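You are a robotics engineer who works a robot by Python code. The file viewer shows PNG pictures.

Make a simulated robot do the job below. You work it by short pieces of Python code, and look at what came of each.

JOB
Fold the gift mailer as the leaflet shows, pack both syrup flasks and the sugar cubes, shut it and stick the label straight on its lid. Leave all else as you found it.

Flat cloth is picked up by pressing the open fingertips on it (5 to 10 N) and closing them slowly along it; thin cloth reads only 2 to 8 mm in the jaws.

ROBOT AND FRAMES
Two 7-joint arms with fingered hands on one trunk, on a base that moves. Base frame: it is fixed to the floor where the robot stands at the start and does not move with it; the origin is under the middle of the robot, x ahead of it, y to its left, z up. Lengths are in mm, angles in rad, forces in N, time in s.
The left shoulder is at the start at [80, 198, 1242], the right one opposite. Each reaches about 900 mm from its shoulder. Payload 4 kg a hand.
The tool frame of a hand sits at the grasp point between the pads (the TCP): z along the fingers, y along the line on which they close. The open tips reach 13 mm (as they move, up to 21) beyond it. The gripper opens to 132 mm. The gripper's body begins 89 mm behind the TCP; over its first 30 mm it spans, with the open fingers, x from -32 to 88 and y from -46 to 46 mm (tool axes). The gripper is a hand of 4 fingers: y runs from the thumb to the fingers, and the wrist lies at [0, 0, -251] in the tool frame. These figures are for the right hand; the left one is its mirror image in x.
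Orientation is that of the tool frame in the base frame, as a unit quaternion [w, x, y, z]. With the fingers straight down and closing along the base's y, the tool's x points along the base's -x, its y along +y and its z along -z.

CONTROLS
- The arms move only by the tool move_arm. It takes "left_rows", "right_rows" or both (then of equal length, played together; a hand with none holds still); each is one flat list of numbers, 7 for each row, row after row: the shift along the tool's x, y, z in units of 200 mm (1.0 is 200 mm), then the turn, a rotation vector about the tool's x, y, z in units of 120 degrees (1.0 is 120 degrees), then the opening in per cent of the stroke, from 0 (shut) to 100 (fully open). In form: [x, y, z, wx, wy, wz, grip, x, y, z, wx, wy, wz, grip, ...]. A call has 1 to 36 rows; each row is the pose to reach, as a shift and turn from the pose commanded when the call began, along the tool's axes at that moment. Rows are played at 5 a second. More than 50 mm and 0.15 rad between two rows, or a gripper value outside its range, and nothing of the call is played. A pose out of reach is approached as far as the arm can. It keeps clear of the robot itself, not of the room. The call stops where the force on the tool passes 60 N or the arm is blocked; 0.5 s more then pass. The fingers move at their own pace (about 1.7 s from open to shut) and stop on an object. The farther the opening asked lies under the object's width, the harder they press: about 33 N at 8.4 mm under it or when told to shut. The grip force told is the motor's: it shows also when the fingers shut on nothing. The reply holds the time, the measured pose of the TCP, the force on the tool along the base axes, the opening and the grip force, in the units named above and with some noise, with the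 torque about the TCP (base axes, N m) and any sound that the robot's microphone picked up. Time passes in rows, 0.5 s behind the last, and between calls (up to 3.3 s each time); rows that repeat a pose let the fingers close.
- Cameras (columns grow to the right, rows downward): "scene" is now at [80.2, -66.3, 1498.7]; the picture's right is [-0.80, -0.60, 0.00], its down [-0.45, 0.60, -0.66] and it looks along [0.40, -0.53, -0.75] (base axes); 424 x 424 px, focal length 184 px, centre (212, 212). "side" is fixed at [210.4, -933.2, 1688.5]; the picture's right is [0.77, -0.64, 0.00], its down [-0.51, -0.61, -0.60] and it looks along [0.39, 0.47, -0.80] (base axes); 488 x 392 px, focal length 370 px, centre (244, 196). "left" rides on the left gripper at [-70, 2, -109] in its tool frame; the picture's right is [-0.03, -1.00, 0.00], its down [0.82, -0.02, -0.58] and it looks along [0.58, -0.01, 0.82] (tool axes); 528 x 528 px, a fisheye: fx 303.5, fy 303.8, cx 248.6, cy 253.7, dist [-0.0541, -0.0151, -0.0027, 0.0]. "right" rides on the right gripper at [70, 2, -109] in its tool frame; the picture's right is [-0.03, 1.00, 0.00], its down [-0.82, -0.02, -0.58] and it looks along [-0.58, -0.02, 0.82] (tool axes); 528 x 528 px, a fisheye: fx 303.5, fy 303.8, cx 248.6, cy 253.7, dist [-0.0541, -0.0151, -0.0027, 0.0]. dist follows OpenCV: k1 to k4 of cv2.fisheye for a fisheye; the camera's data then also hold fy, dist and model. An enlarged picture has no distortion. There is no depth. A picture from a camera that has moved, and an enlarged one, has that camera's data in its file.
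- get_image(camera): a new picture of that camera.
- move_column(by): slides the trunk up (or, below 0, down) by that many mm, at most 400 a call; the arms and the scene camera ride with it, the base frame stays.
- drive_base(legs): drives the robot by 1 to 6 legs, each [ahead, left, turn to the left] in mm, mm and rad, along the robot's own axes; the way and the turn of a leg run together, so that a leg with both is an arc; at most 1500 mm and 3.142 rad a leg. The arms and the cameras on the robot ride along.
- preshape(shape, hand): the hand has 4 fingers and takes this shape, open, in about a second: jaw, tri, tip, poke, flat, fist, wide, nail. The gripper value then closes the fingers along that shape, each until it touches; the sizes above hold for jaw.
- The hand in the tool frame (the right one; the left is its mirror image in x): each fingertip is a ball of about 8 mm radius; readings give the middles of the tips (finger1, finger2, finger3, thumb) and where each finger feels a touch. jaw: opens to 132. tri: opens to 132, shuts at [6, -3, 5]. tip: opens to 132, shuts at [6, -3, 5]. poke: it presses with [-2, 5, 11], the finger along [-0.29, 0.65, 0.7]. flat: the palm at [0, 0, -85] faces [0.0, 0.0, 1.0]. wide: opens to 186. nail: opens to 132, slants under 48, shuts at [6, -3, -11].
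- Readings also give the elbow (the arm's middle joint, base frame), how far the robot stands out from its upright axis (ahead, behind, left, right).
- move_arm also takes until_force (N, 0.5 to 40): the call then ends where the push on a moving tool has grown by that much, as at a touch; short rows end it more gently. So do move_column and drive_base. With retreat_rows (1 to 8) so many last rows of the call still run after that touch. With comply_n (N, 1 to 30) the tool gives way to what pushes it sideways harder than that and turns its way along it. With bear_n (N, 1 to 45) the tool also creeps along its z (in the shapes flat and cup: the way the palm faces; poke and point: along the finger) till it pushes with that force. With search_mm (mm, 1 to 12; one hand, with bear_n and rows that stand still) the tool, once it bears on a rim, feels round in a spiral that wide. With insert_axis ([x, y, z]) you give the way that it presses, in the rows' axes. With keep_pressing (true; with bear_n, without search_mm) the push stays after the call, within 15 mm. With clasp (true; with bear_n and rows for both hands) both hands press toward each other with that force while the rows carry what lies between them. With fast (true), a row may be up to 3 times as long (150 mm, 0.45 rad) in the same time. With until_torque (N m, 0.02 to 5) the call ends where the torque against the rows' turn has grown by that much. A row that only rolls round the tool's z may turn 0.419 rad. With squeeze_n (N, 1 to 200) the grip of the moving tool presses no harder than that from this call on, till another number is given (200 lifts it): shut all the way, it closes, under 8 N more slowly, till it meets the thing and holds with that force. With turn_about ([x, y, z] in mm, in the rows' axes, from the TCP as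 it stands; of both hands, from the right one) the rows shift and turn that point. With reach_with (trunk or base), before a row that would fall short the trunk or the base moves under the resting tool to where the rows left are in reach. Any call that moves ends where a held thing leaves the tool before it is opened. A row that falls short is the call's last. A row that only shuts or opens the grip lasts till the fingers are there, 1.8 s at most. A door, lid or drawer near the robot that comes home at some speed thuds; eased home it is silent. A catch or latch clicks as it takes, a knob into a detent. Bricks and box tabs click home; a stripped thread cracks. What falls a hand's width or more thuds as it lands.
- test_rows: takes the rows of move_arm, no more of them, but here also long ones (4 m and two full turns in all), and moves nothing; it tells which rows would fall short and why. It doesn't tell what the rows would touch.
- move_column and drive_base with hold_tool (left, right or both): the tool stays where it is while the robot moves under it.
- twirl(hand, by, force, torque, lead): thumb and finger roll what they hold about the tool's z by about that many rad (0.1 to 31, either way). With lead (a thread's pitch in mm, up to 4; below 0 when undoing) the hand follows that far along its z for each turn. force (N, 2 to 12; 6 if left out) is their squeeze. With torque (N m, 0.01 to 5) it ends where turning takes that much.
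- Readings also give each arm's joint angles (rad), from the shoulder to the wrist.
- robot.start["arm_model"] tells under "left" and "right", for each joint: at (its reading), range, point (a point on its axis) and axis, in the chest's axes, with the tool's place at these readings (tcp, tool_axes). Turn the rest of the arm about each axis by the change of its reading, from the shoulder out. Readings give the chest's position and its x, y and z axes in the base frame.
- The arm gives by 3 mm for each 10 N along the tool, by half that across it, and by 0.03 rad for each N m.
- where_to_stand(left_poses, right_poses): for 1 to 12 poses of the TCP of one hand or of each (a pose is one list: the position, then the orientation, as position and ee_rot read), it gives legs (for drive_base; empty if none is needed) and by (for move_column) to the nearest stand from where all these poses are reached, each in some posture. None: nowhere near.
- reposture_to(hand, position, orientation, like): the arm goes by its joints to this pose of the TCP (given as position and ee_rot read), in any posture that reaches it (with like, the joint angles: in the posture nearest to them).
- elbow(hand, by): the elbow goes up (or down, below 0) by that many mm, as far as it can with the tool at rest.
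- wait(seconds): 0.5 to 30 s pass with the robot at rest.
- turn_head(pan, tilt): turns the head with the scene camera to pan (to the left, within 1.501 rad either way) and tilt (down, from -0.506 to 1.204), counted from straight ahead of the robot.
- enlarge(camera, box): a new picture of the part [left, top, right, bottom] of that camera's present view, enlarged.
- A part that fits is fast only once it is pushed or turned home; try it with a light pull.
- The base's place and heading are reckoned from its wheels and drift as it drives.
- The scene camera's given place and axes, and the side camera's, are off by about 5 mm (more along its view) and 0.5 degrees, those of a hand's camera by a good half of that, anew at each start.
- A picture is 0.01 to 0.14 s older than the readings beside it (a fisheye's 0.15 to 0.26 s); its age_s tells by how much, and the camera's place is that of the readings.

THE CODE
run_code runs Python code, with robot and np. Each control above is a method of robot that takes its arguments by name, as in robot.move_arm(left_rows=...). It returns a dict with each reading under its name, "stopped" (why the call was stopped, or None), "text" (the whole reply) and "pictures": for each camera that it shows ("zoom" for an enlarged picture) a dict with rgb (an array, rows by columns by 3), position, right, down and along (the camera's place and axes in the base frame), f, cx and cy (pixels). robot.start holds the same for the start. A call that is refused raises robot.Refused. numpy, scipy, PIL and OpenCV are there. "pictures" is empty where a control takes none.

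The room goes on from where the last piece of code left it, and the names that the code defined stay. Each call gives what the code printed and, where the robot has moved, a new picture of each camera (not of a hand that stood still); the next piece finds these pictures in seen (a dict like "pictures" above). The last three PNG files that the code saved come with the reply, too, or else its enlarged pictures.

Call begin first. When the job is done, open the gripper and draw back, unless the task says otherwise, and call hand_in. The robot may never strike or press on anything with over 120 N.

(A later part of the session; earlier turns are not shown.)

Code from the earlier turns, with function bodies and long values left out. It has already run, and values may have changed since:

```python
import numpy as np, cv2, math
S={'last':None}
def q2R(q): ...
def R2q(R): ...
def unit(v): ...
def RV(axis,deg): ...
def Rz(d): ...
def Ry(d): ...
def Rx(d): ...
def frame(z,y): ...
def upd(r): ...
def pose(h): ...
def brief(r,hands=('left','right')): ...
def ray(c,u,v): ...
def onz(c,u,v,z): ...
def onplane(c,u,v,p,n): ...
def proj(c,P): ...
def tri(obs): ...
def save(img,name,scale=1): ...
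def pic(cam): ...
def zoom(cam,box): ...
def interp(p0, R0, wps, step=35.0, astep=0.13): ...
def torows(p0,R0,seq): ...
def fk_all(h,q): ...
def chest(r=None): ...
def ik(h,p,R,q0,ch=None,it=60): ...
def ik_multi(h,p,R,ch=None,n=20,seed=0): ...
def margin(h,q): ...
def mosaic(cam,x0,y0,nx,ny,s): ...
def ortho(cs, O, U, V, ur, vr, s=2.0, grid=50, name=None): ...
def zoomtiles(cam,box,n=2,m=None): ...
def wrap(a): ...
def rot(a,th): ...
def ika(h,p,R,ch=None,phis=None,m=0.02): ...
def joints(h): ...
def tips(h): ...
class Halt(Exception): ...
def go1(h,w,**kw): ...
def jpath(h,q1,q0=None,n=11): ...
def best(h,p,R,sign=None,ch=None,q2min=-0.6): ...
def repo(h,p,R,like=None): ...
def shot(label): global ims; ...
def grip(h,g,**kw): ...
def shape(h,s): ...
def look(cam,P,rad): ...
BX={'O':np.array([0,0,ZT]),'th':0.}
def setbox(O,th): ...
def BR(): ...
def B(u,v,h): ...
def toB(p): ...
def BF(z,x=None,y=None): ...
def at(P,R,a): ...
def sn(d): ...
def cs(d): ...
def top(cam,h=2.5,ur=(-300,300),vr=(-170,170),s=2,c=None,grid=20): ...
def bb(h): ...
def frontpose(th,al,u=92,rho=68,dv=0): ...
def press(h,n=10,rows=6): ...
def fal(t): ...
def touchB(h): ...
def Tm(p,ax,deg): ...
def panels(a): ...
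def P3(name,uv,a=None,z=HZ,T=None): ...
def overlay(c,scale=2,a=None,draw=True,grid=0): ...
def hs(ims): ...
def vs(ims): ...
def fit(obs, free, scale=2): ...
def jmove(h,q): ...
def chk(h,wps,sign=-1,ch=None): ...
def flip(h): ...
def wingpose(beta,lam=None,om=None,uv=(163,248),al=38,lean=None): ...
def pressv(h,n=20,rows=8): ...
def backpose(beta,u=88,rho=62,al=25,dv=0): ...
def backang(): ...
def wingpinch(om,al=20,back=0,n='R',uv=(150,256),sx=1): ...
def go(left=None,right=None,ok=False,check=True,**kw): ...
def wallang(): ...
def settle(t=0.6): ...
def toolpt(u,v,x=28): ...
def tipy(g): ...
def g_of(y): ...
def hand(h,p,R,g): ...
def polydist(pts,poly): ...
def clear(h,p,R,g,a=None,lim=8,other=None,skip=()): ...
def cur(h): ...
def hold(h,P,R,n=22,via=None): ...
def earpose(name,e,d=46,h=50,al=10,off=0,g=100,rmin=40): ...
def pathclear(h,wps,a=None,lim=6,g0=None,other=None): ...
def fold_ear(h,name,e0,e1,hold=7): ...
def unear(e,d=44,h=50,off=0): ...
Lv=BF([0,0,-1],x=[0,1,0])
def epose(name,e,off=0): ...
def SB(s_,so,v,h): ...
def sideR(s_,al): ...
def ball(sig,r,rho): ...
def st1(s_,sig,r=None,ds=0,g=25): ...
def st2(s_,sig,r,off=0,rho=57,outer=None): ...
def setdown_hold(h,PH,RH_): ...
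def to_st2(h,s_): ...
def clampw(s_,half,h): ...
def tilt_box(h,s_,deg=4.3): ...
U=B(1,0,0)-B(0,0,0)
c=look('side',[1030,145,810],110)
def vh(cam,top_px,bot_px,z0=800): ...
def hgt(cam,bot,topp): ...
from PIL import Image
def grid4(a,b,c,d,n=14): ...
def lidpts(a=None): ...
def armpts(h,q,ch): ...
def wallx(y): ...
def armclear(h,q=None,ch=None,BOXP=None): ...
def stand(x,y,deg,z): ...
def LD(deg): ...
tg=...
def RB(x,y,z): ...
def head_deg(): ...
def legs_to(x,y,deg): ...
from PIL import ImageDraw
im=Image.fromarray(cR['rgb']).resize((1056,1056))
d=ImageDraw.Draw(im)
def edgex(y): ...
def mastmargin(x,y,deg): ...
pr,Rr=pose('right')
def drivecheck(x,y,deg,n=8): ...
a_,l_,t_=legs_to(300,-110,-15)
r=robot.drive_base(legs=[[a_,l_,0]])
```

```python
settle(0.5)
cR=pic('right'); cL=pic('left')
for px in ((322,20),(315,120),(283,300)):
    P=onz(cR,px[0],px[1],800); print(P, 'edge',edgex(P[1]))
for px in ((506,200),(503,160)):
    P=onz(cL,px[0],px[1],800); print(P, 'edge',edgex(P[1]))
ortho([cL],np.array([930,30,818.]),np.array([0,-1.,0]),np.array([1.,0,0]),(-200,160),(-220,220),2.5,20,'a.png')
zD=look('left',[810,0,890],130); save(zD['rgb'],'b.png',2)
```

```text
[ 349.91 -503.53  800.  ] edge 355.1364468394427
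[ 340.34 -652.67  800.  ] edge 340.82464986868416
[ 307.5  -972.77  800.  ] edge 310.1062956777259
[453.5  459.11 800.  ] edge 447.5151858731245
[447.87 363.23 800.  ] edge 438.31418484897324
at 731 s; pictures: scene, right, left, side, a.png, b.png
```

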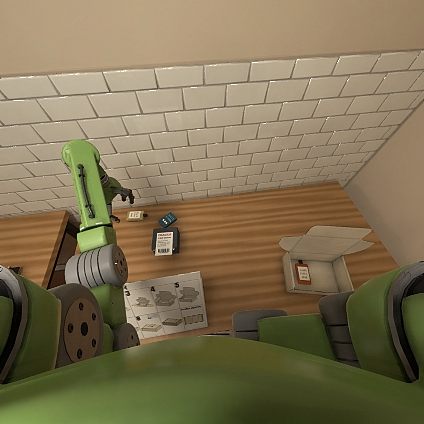

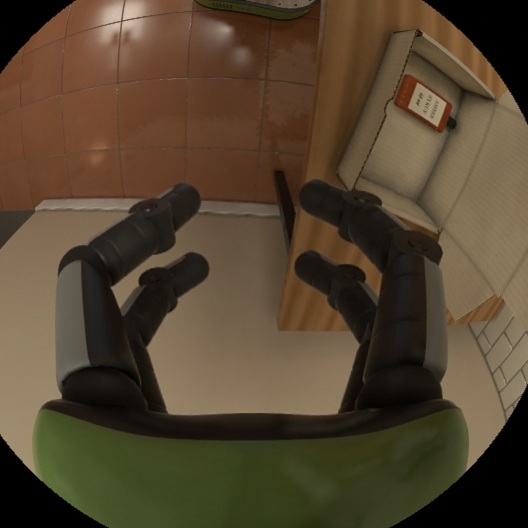

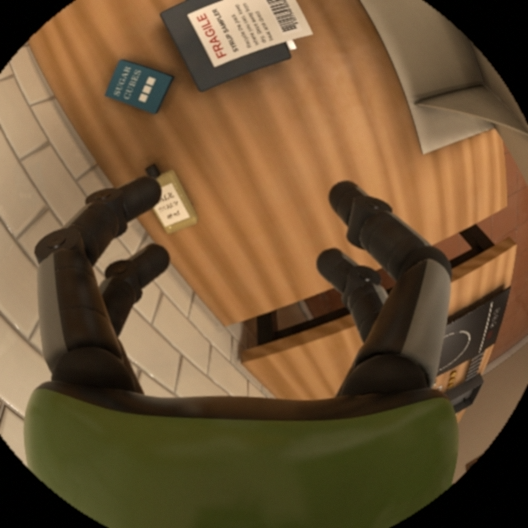

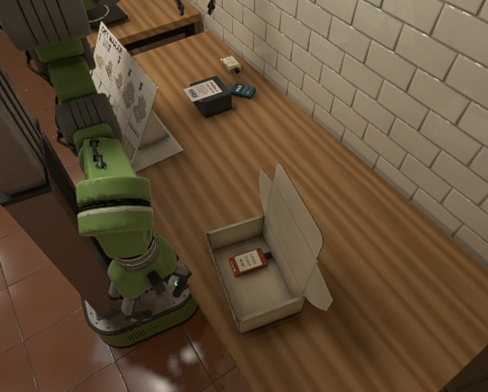

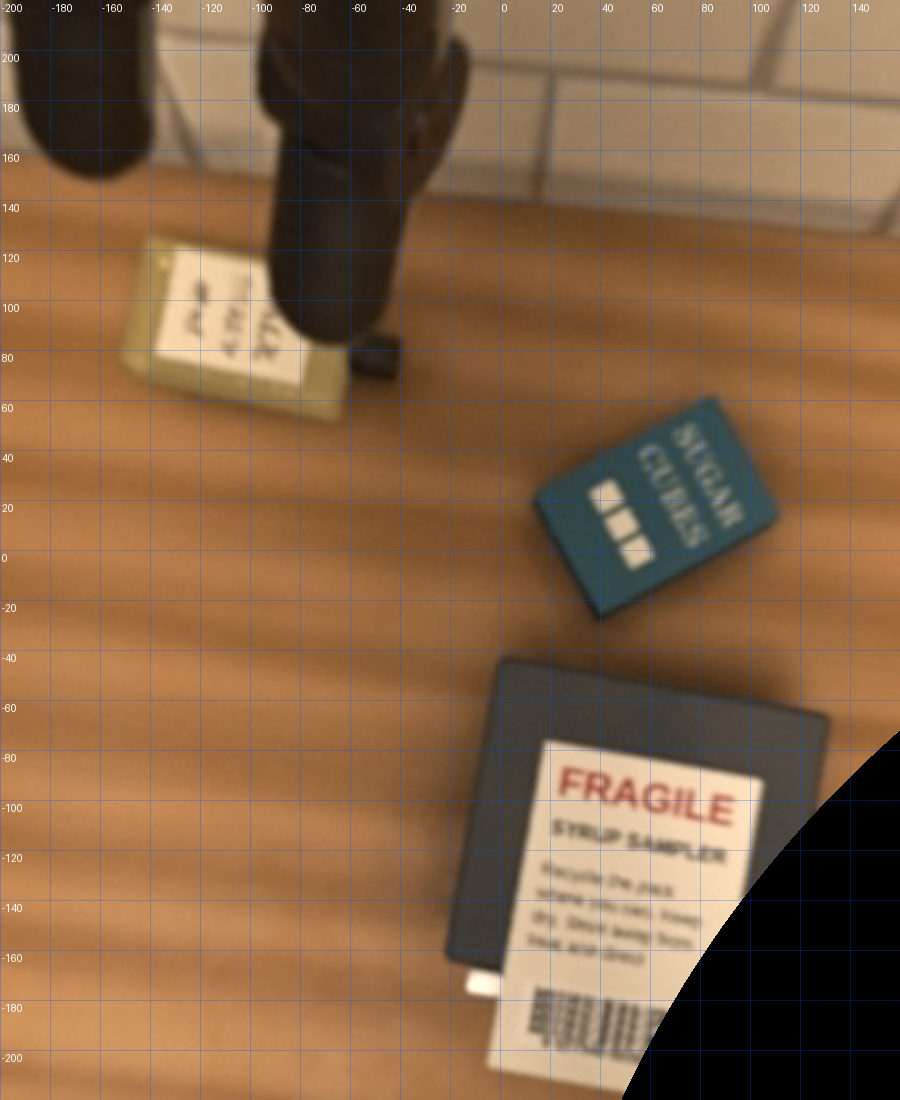

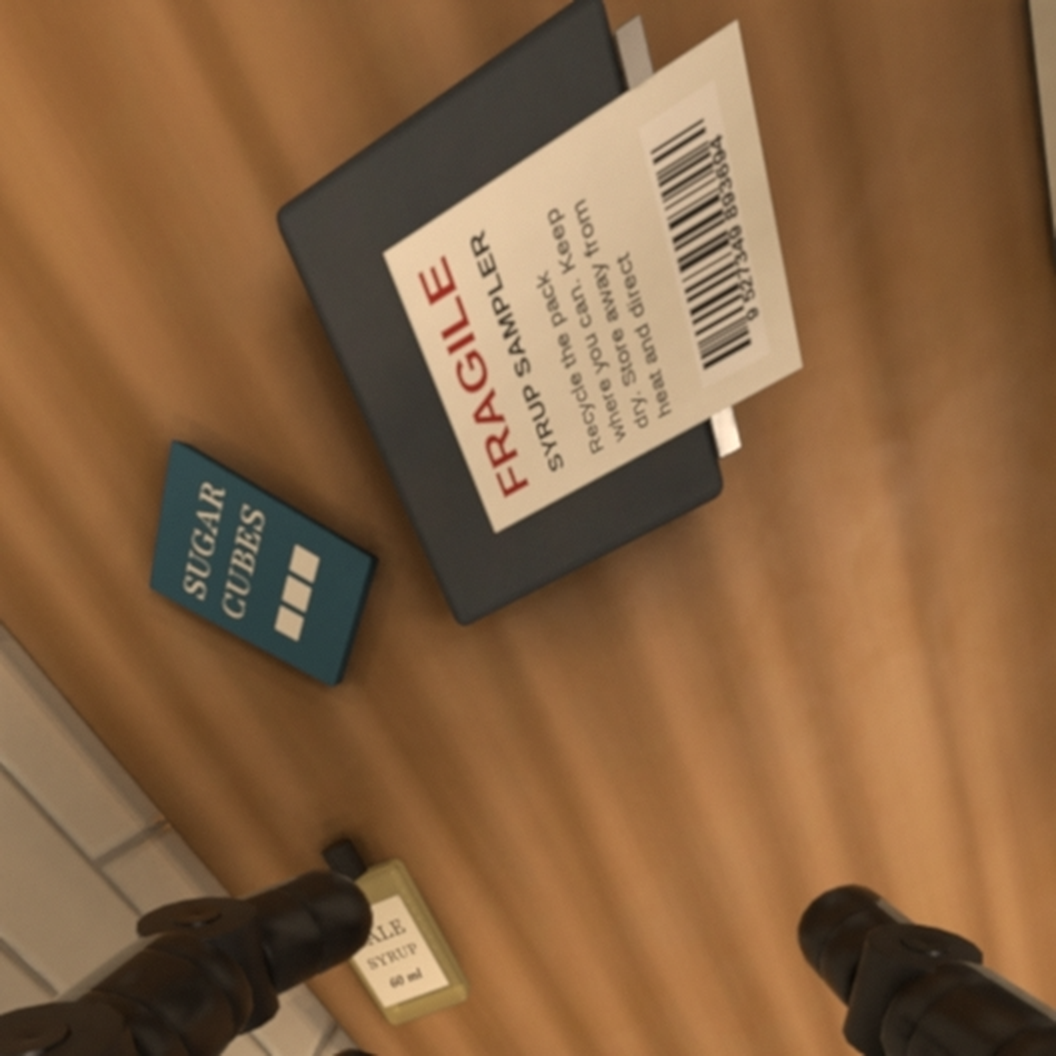

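```python
cL0=cL; zD0=zD
a_,l_,t_=legs_to(372,-80,-15)
r=robot.drive_base(legs=[[a_,l_,0]]); upd(r); print(r['stopped'], r['robot x, y, heading'], pose('left')[0])
go(left=[([950,130,1030],LD(78),56),([970,138,940],LD(78),56)])
print(armclear('left'),chest()[0],joints('left'))
settle(0.6)
cL1=pic('left')
ortho([cL1],np.array([1029,138,819.]),np.array([0,-1.,0]),np.array([1.,0,0]),(-90,90),(-90,90),4,10,'a.png')
# wall seen face-on from two cameras, for a trial plane
Uw=np.array([-sn(5.5),-cs(5.5),0]); 
zs=look('side',[1106,100,900],200)
i1=ortho([cL0],np.array([1106,145,800.]),Uw,np.array([0,0,1.]),(-150,250),(-30,170),2,20)
i2=ortho([zs],np.array([1106,145,800.]),Uw,np.array([0,0,1.]),(-150,250),(-30,170),2,20)
i3=ortho([cL1],np.array([1106,145,800.]),Uw,np.array([0,0,1.]),(-150,250),(-30,170),2,20)
save(np.vstack([np.array(i.convert('RGB')) for i in (i1,i2,i3)]),'b.png')
```

```text
None [375.9, -81.3, -0.25] [ 938.3  134.3 1094.9]
t=735.4 stopped=None
 left p=[965.8 135.1 943.8] z=[ 0.  0. -1.] y=[ 0.98 -0.21  0.  ] F=[0.2 0.3 0. ] T=[ 0.02 -0.02  0.  ] w=73.0 g=0.0
  > left joints allow a turn about the tool's z of: [3.491, -2.618]
  > stops so far: 2
{'leaf': (75, 2), 'box': (558, 2), 'wall': (81, 4), 'rwall': 1159} [ 372.3  -79.1 1424.8] [ 0.35 -0.03  1.08  0.6   0.68 -2.02  0.37]
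at 736 s; pictures: scene, right, left, side, a.png, b.png
```

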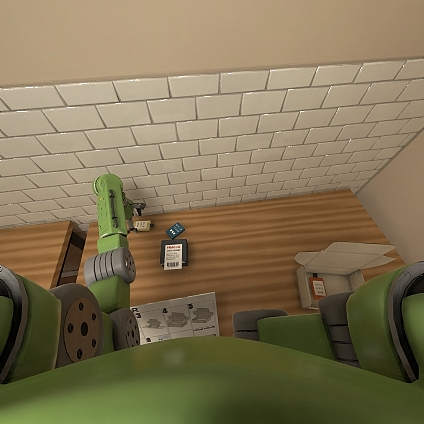

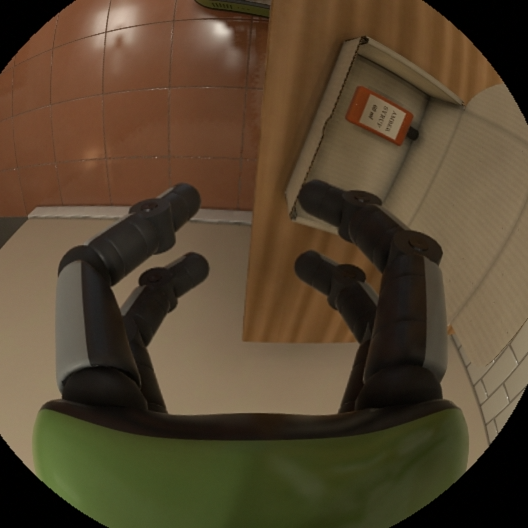

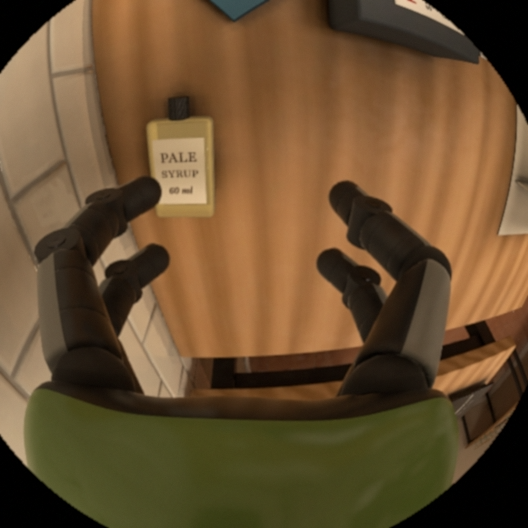

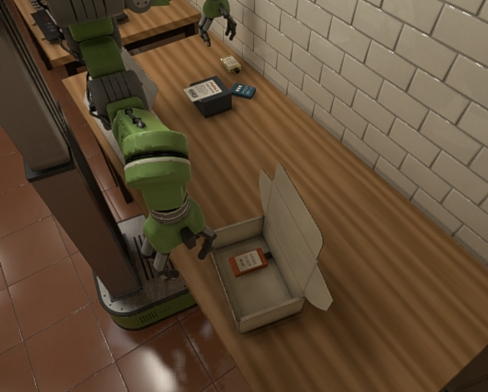

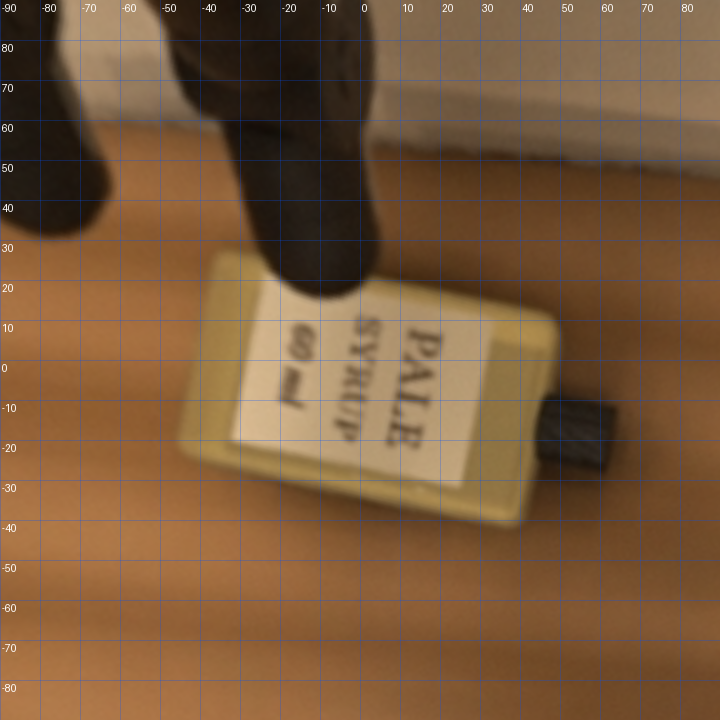

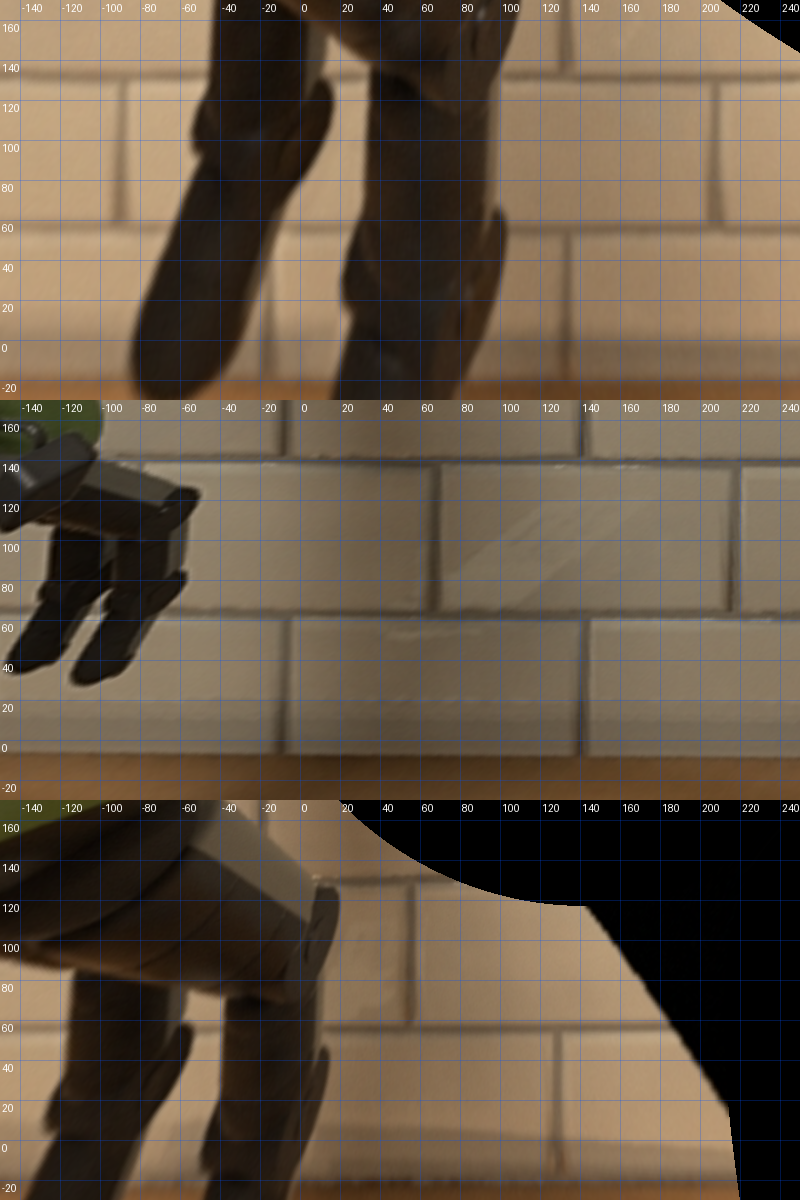

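```python
Rp=LD(77.6); Rp=RV(Rp[:,0],-3)@Rp
if Rp[0,2]<0: Rp=RV(LD(77.6)[:,0],3)@LD(77.6)
print(Rp.round(3))
Pp=np.array([1022.5,137,815.8])
go(left=[([1000,138,910],Rp,53)],quiet=True)
go(left=[(Pp-Rp[:,2]*55,Rp,53)],until_force=5,step=10); print(armclear('left'),chest()[0])
settle(0.5)
cL=pic('left')
ortho([cL],np.array([1022.5,137,819.]),np.array([0,-1.,0]),np.array([1.,0,0]),(-90,90),(-90,90),4,10,'a.png')
save(look('scene',[1040,137,1080],160)['rgb'],'b.png',2)
```

```text
[[ 0.21  0.97  0.05]
 [ 0.98 -0.21 -0.01]
 [ 0.    0.05 -1.  ]]
t=739.2 stopped=None
 left p=[1020.8  138.1  871.1] z=[ 0.05 -0.01 -1.  ] y=[ 0.98 -0.21  0.05] F=[0.1 0.3 0.1] T=[ 0.01 -0.01  0.  ] w=68.7 g=0.1
  > left joints allow a turn about the tool's z of: [3.142, -2.793]
  > stops so far: 2
{'leaf': (93, 2), 'box': (565, 2), 'wall': (36, 5), 'rwall': 1159} [ 372.8  -79.  1424.8]
at 740 s; pictures: scene, left, side, a.png, b.png
```

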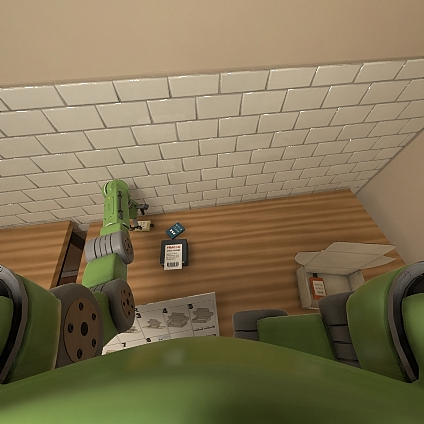

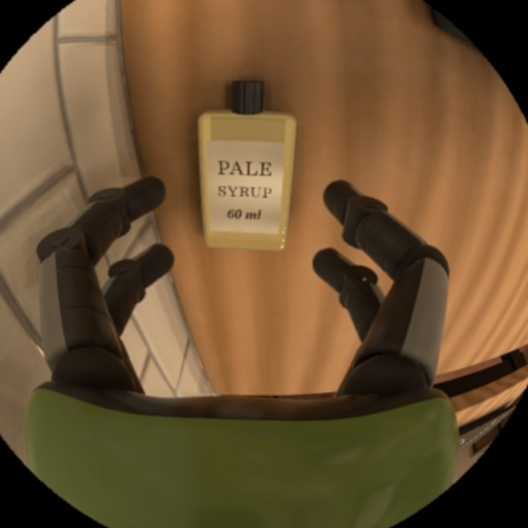

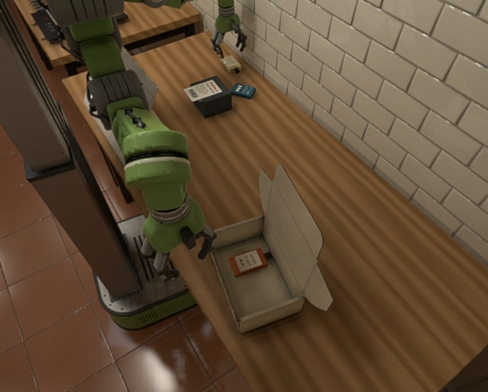

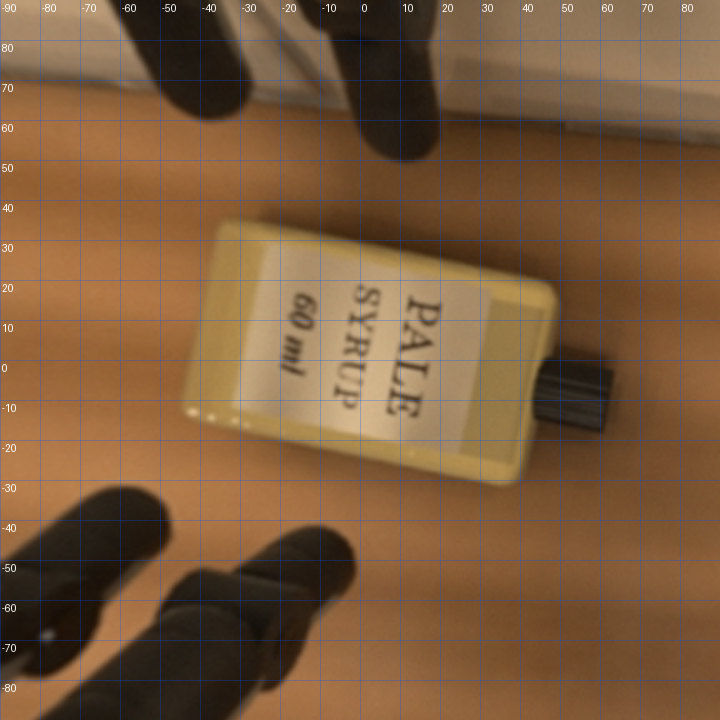

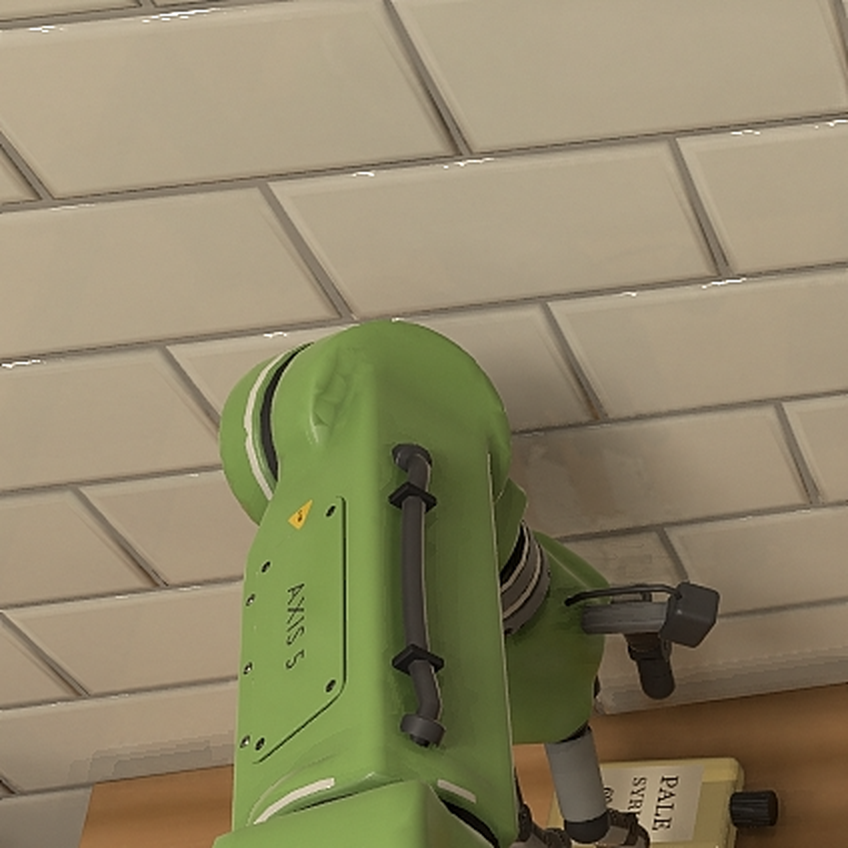

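```python
Pp=np.array([1023,137,815.6])
r=go(left=[(Pp,Rp,53)],until_force=5,step=8)
print(tips('left'))
if r['stopped'] is None:
    go(left=[(Pp,Rp,53),(Pp,Rp,47),(Pp,Rp,42),(Pp,Rp,36),(Pp,Rp,30),(Pp,Rp,28),(Pp,Rp,28),(Pp,Rp,28)],squeeze_n=14)
    print(tips('left'))
    go(left=[(Pp+[-1,0,8],Rp,28),(Pp+[-3,0,16],Rp,28),(Pp+[-25,0,45],Rp,28),(Pp+[-25,0,45],Rp,28),(Pp+[-25,0,45],Rp,28)],step=12)
save(look('side',Pp+[-20,0,30],90)['rgb'],'a.png',1.5)
```

```text
t=742.4 stopped=None
 left p=[1023.4  138.   816.5] z=[ 0.05 -0.01 -1.  ] y=[ 0.97 -0.22  0.05] F=[ 0.  -0.3  3.6] T=[0.09 0.16 0.06] w=68.8 g=0.0
  > left_touch: [-, -, [19.5, -45.3, 13.9], -]
  > left joints allow a turn about the tool's z of: [2.967, -2.967]
  > stops so far: 2
[[1060.52  110.95  813.13]
 [1067.95  146.49  813.05]
 [ 986.25  165.35  809.75]
 [ 977.95  130.42  809.49]]
t=744.9 stopped=None
 left p=[1022.9  137.8  814.4] z=[ 0.05 -0.01 -1.  ] y=[ 0.98 -0.22  0.05] F=[-1.6  0.3  5.1] T=[ 0.09  0.19 -0.02] w=51.1 g=13.8
  > left_mean force: [-1.11, 0.16, 4.65]
  > left_touch: [[-18.5, 28.1, 4.7], [17.8, 28.4, 4.1], [19.1, -29.3, 6.8], [-17.9, -28.9, 6.2]]
  > right_mean force: [0.03, -0.27, 0.1]
  > left joints allow a turn about the tool's z of: [3.142, -2.967]
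  > stops so far: 2
[[1051.99  111.99  811.64]
 [1059.27  148.38  810.99]
 [ 994.73  162.79  808.01]
 [ 986.53  126.81  808.3 ]]
t=746.8 stopped=None
 left p=[999.4 136.8 860.5] z=[ 0.06 -0.02 -1.  ] y=[ 0.97 -0.22  0.06] F=[ 0.   0.7 -1.5] T=[ 0.03 -0.04 -0.02] w=50.8 g=13.7
  > left_mean force: [-0.12, 0.15, -0.97]
  > left_touch: [[-17.4, 27.6, 5.3], [17.7, 28.2, 4.9], [17.4, -27.9, 4.6], [-17.1, -27.6, 4.5]]
  > right_mean force: [-0.04, 0.09, -0.05]
  > left joints allow a turn about the tool's z of: [3.142, -2.793]
  > stops so far: 2
at 747 s; pictures: scene, left, side, a.png
```

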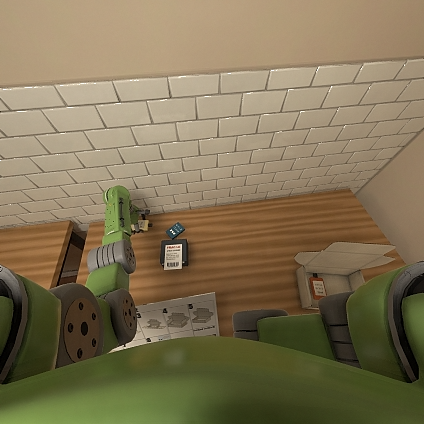

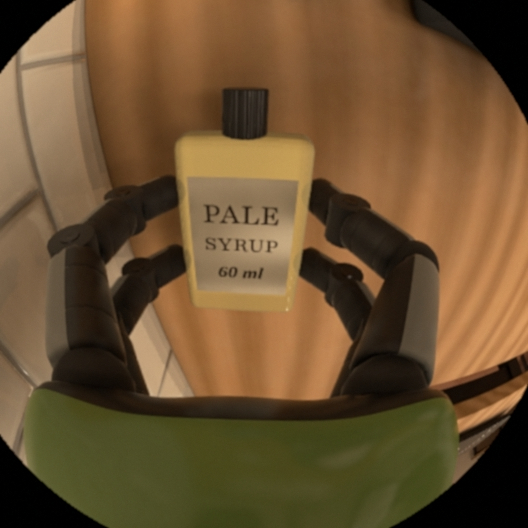

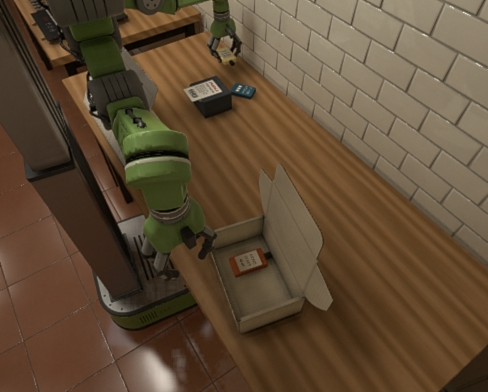

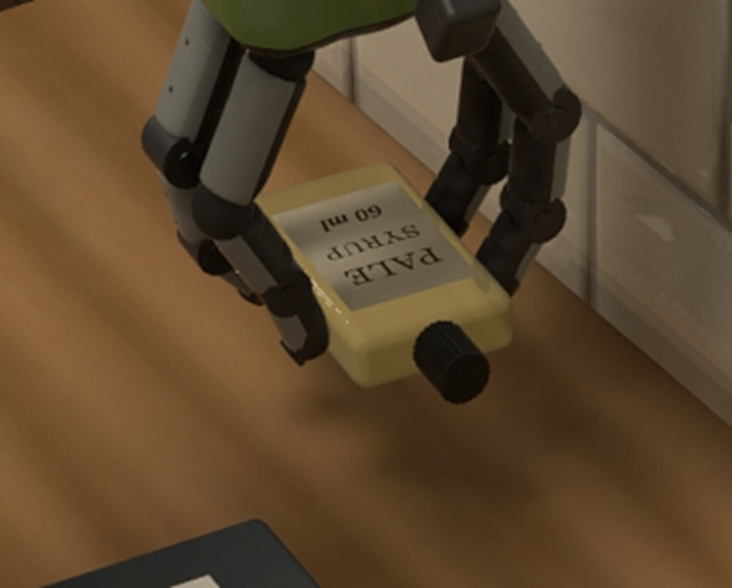

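```python
Rrel=LD(77.6).T@Rp
go(left=[([960,132,960],Rp,28),([935,130,1080],LD(45)@Rrel,28),([935,130,1085],LD(15)@Rrel,28)],quiet=True)
print(pose('left')[0],chest()[0],armclear('left')); drivecheck(290,-120,-15,2); 
a_,l_,t_=legs_to(290,-120,-15)
r=robot.drive_base(legs=[[a_,l_,0]]); upd(r); print(r['stopped'], r['robot x, y, heading'], pose('left')[0])
drivecheck(120,-330,-30,5)
```

```text
[ 933.9  128.  1082.9] [ 373.   -80.8 1425.9] {'leaf': (105, 2), 'box': (569, 2), 'wall': (113, 4), 'rwall': 1157}
0.0 mast 58 L (105, 2) (569, 2) 113 R 197 (212, 6) 465
0.5 mast 97 L (101, 2) (552, 2) 151 R 225 (247, 6) 445
1.0 mast 136 L (104, 2) (536, 2) 189 R 257 (281, 6) 426
None [286.7, -119.0, -0.251] [ 844.3   86.8 1086.4]
0.0 mast 146 L (106, 2) (538, 2) 200 R 263 (284, 6) 424
0.2 mast 166 L (111, 2) (491, 2) 214 R 303 (322, 6) 386
0.4 mast 186 L (112, 3) (441, 3) 230 R 348 (348, 2) 349
0.6 mast 207 L (113, 3) (385, 6) 247 R 396 (367, 2) 314
0.8 mast 227 L (118, 3) (316, 6) 266 R 445 (386, 2) 280
1.0 mast 247 L (143, 3) (251, 6) 287 R 496 (408, 2) 248
at 752 s; pictures: scene, right, left, side
```

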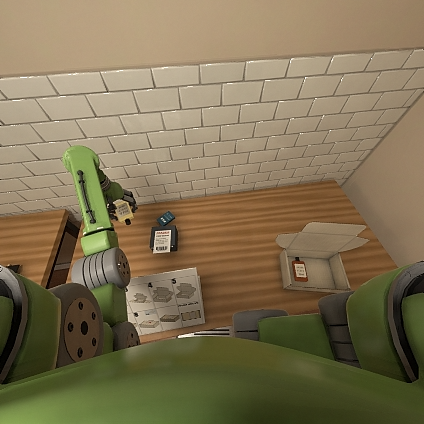

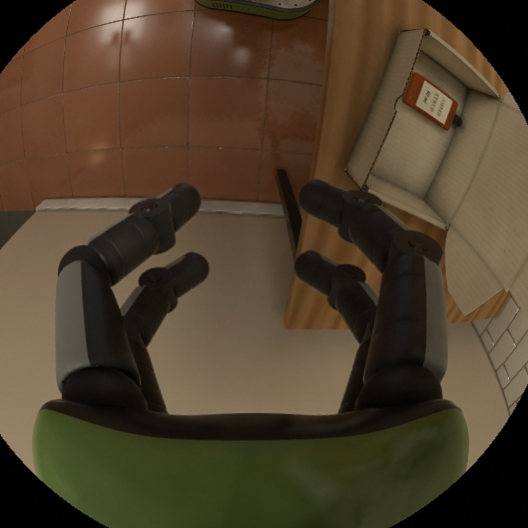

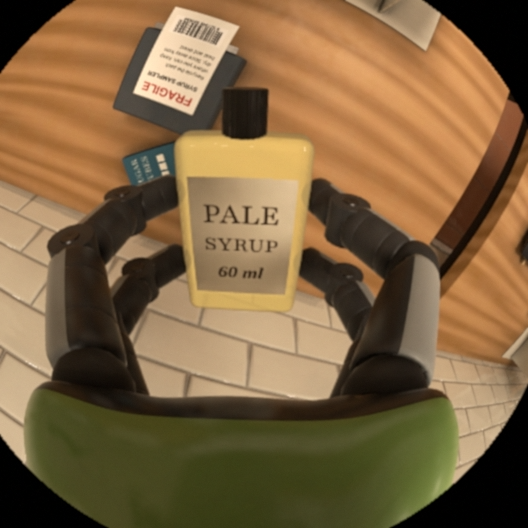

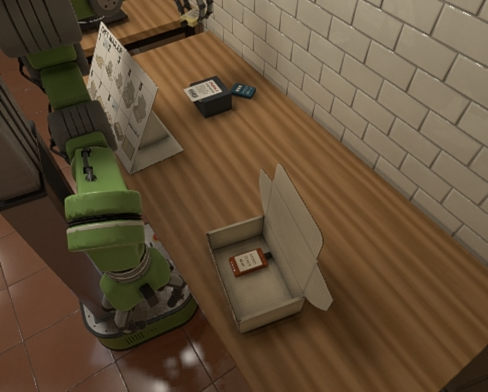

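```python
a_,l_,t_=legs_to(125,-345,-30)
r=robot.drive_base(legs=[[a_,l_,0],[0,0,t_]]); upd(r); print(r['stopped'], r['robot x, y, heading'], pose('left')[0])
r=robot.move_column(by=-40); upd(r)
wp=[([650,-310,1010],LD(-10),28),(B(-240,-20,180),Lv,28),(B(-140,-20,170),Lv,28),(B(30,-5,150),Lv,28)]
for w in wp:
    go(left=[w],quiet=True); print(armclear('left'))
settle(0.6)
cL=pic('left'); save(overlay(cL,2),'a.png')
top('left',21,(-140,140),(-100,100),3,cL,10)
```

```text
None [124.8, -345.6, -0.529] [ 722.5 -301.5 1084.5]
{'leaf': (128, 3), 'box': (166, 6), 'wall': (351, 4), 'rwall': 778}
{'leaf': (179, 3), 'box': (96, 6), 'wall': (445, 4), 'rwall': 686}
{'leaf': (210, 2), 'box': (63, 6), 'wall': (471, 4), 'rwall': 590}
{'leaf': (242, 2), 'box': (38, 6), 'wall': (491, 4), 'rwall': 421}
at 762 s; pictures: scene, right, left, side, a.png
```

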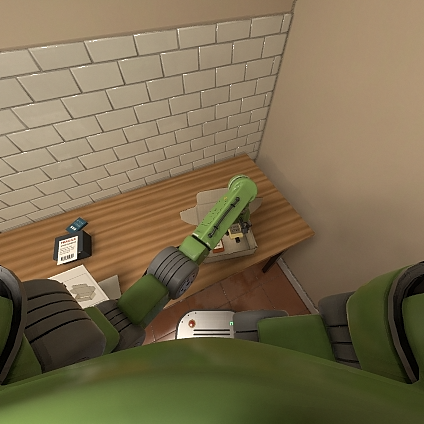

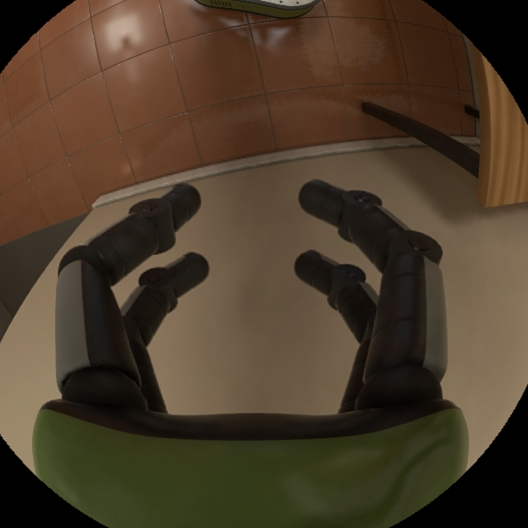

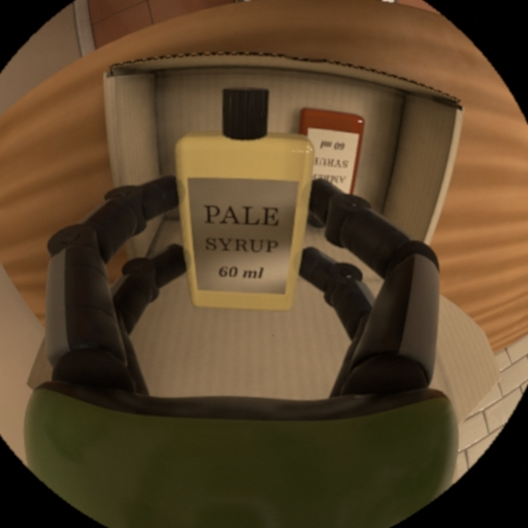

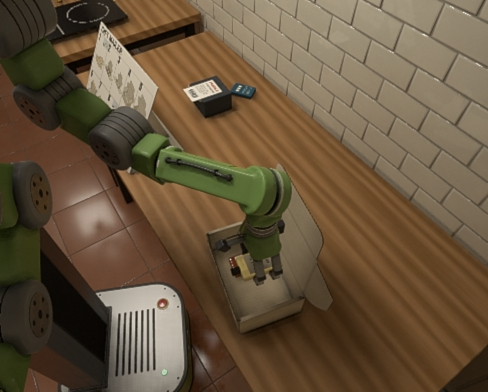

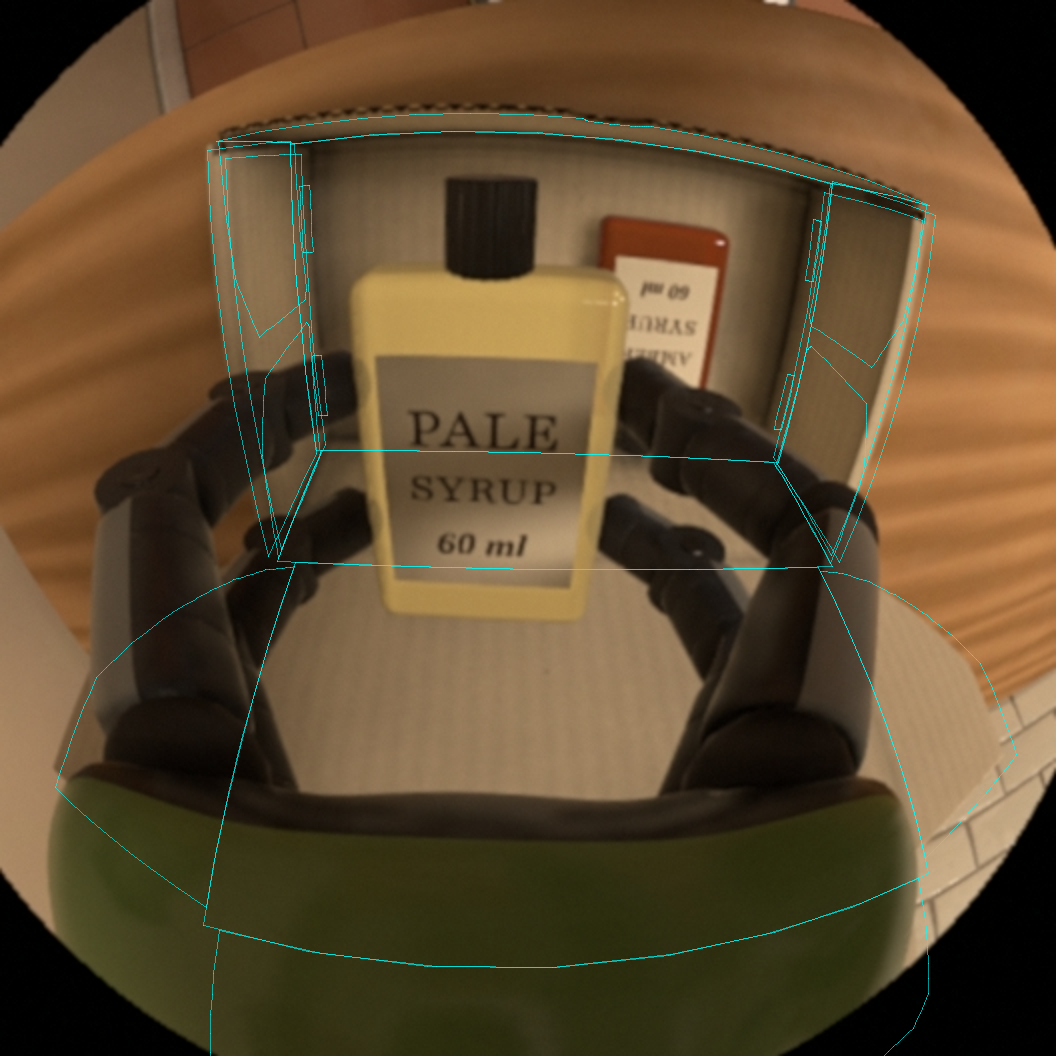

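```python
setbox(B(0.5,-4,0),BX['th']); S['boxp']=lidpts()
print(clear('left',B(38,14,17),Lv,46,lim=15), clear('left',B(38,14,100),Lv,46,lim=15))
go(left=[(B(38,12,100),Lv,28),(B(38,14,30),Lv,28)],quiet=True,step=20); print(armclear('left'))
r=go(left=[(B(38,14,15),Lv,28)],until_force=2.5,step=4)
p,_=pose('left'); print(toB(p))
go(left=[(p,Lv,36),(p,Lv,42),(p,Lv,45),(p,Lv,45),(p,Lv,45)],quiet=True)
go(left=[(p+[0,0,35],Lv,45),(B(30,0,110),Lv,45)],step=20)
settle(0.6); cL=pic('left')
im=top('left',21,(-140,140),(-100,100),3,cL,10); print(type(im))
```

```text
base:tip+ 2(in) Ld:box 12(in) FR:mid+ 13(in) BR:mid+ 14(in) RR:mid+ 13(out) table:tip+ 4 
{'leaf': (243, 2), 'box': (17, 5), 'wall': (483, 4), 'rwall': 413}
t=765.7 stopped=stopped in row 4 (left hand): the force on the tool changed by as much as was asked; the commanded pose now lies on the row's line, as far along as the tool got
 left p=[ 486.3 -678.1  818.7] z=[ 0.   -0.01 -1.  ] y=[-0.32 -0.95  0.01] F=[ 0.2 -0.2  0.1] T=[-0.01 -0.02 -0.01] w=50.7 g=14.1
  > left_touch: [[-18.3, 27.9, 4.5], [18.5, 28.0, 4.9], [18.2, -28.0, 4.9], [-18.0, -28.0, 5.4]]
  > left joints allow a turn about the tool's z of: [2.793, -3.142]
  > stops so far: 2
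  > stopped in row 4 (left hand): the force on the tool changed by as much as was asked; the commanded pose now lies on the row's line, as far along as the tool got
[37.25 15.41 18.7 ]
t=768.6 stopped=None
 left p=[ 474.3 -667.3  910.9] z=[-0. -0. -1.] y=[-0.31 -0.95  0.  ] F=[-0.5  0.7 -0.6] T=[0. 0. 0.] w=59.4 g=0.0
  > left joints allow a turn about the tool's z of: [3.142, -3.142]
  > stops so far: 2
<class 'numpy.ndarray'>
at 769 s; pictures: scene, left, side
```

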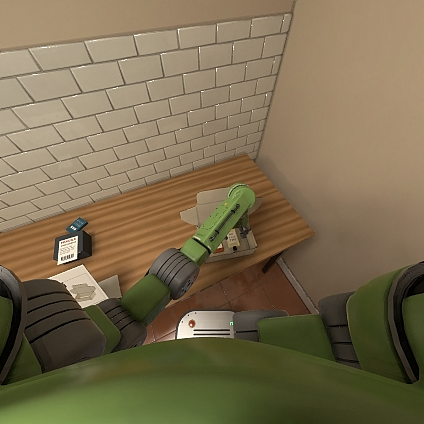

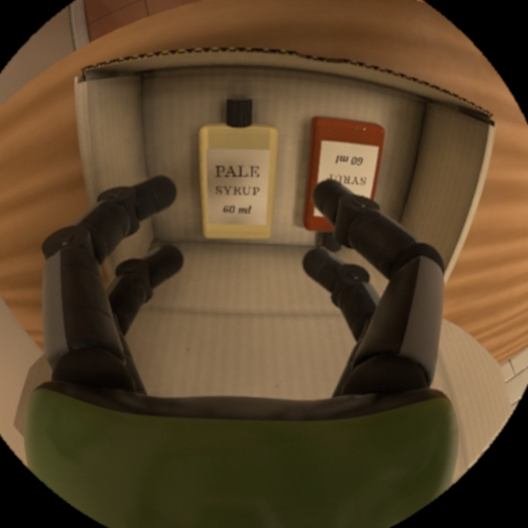

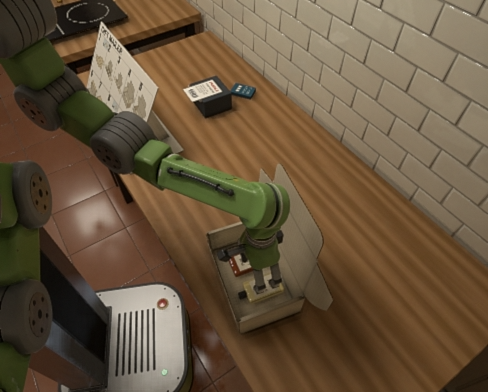

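```python
save(im,'a.png')
go(left=[(B(37.5,12,60),Lv,46)],quiet=True)
r=go(left=[(B(37.5,12,19.5),Lv,46)],until_force=3,step=8,quiet=True); print(r['stopped'],toB(pose('left')[0]))
r=go(left=[(B(5,10,19.5),Lv,46)],until_force=5,step=5); print(toB(pose('left')[0]))
p=pose('left')[0]
go(left=[(p+U*1.5,Lv,46),(p+U*1.5+[0,0,35],Lv,46),(B(10,0,110),Lv,46)],step=20,quiet=True)
settle(0.6); cL=pic('left')
save(top('left',21,(-140,140),(-100,100),3,cL,10),'b.png')
```

```text
None [38.04 12.09 19.8 ]
t=773.9 stopped=None
 left p=[ 491.6 -645.9  818.8] z=[ 0.01 -0.   -1.  ] y=[-0.32 -0.95  0.  ] F=[-0.7 -0.9  1. ] T=[ 0.02  0.01 -0.01] w=61.2 g=0.0
  > left_touch: [-, -, [19.0, -52.5, -2.4], -]
  > left joints allow a turn about the tool's z of: [2.793, -3.316]
  > stops so far: 2
[ 5.02 10.29 18.8 ]
at 776 s; pictures: scene, left, side, a.png, b.png
```

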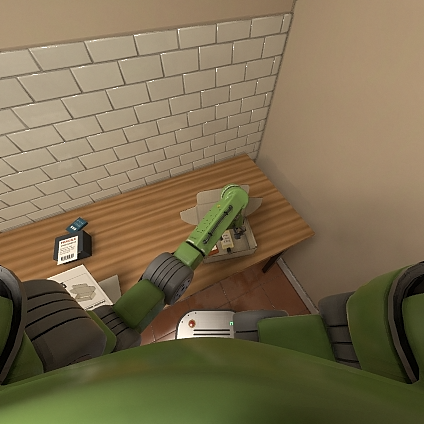

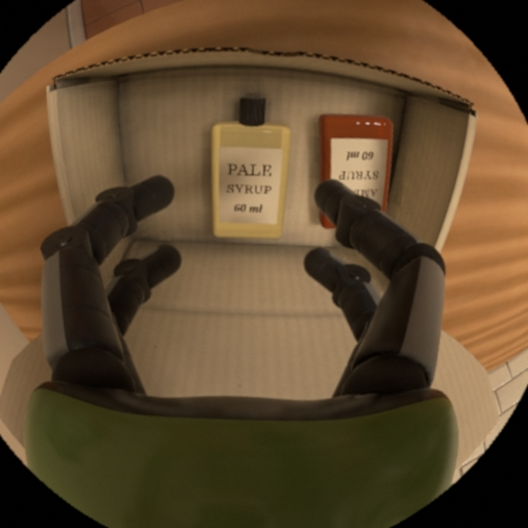

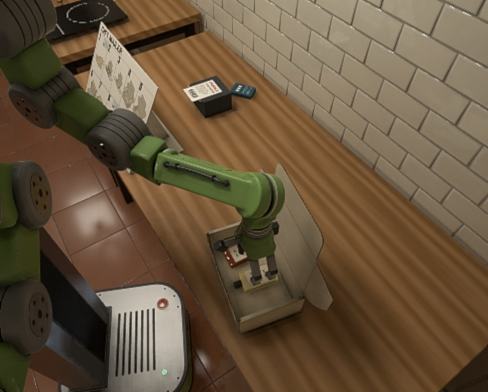

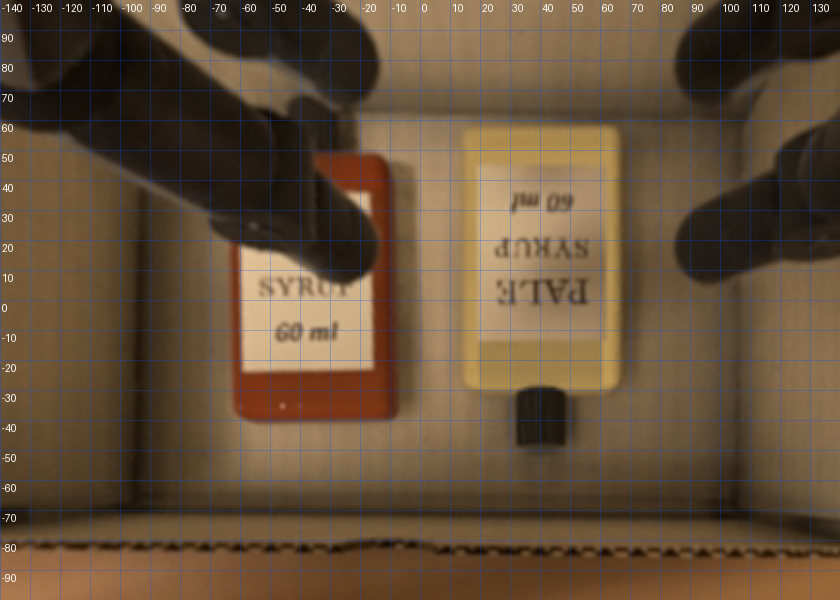

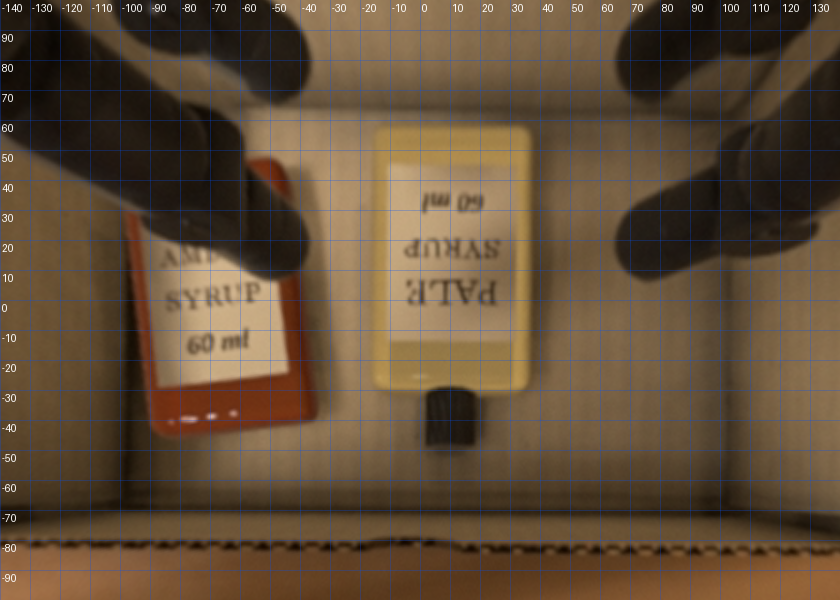

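```python
print(clear('left',B(56,12,20),Lv,0,lim=12))
go(left=[(B(50,10,70),Lv,0),(B(57,12,45),Lv,0,3)],quiet=True)
r=go(left=[(B(57,12,19.5),Lv,0)],until_force=3,step=8,quiet=True); print(r['stopped'],toB(pose('left')[0]))
r=go(left=[(B(27,12,19.5),Lv,0)],until_force=5,step=5); print(toB(pose('left')[0]))
p=pose('left')[0]
go(left=[(p+U*3,Lv,0),(p+U*4+[0,0,35],Lv,0),(B(0,-5,130),Lv,70),(B(0,-5,130),Lv,100,5)],step=20,quiet=True)
settle(0.6); cL=pic('left')
save(top('left',21,(-140,140),(-100,100),3,cL,10),'b.png')
```

```text
base:tip+ 4(in) table:tip+ 7
t=779.6 stopped=stopped in row 4 (left hand): the force on the tool changed by as much as was asked; the commanded pose now lies on the row's line, as far along as the tool got
 left p=[ 477.2 -695.6  823.7] z=[ 0. -0. -1.] y=[-0.32 -0.95  0.  ] F=[-0.5 -0.1  0.2] T=[ 0.01  0.03 -0.02] w=0.0 g=13.4
  > left joints allow a turn about the tool's z of: [2.793, -3.142]
  > stops so far: 2
  > stopped in row 4 (left hand): the force on the tool changed by as much as was asked; the commanded pose now lies on the row's line, as far along as the tool got
stopped in row 4 (left hand): the force on the tool changed by as much as was asked; the commanded pose now lies on the row's line, as far along as the tool got [56.73 12.29 23.7 ]
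t=781.8 stopped=stopped in row 7 (left hand): the force on the tool changed by as much as was asked; the commanded pose now lies on the row's line, as far along as the tool got
 left p=[ 486.6 -669.5  822.7] z=[ 0.01 -0.   -1.  ] y=[-0.32 -0.95 -0.  ] F=[-0.4 -0.1  0.7] T=[-0.01  0.   -0.02] w=0.0 g=14.1
  > left joints allow a turn about the tool's z of: [2.793, -3.142]
  > stops so far: 2
  > stopped in row 7 (left hand): the force on the tool changed by as much as was asked; the commanded pose now lies on the row's line, as far along as the tool got
[28.99 12.98 22.7 ]
at 786 s; pictures: scene, left, side, b.png
```

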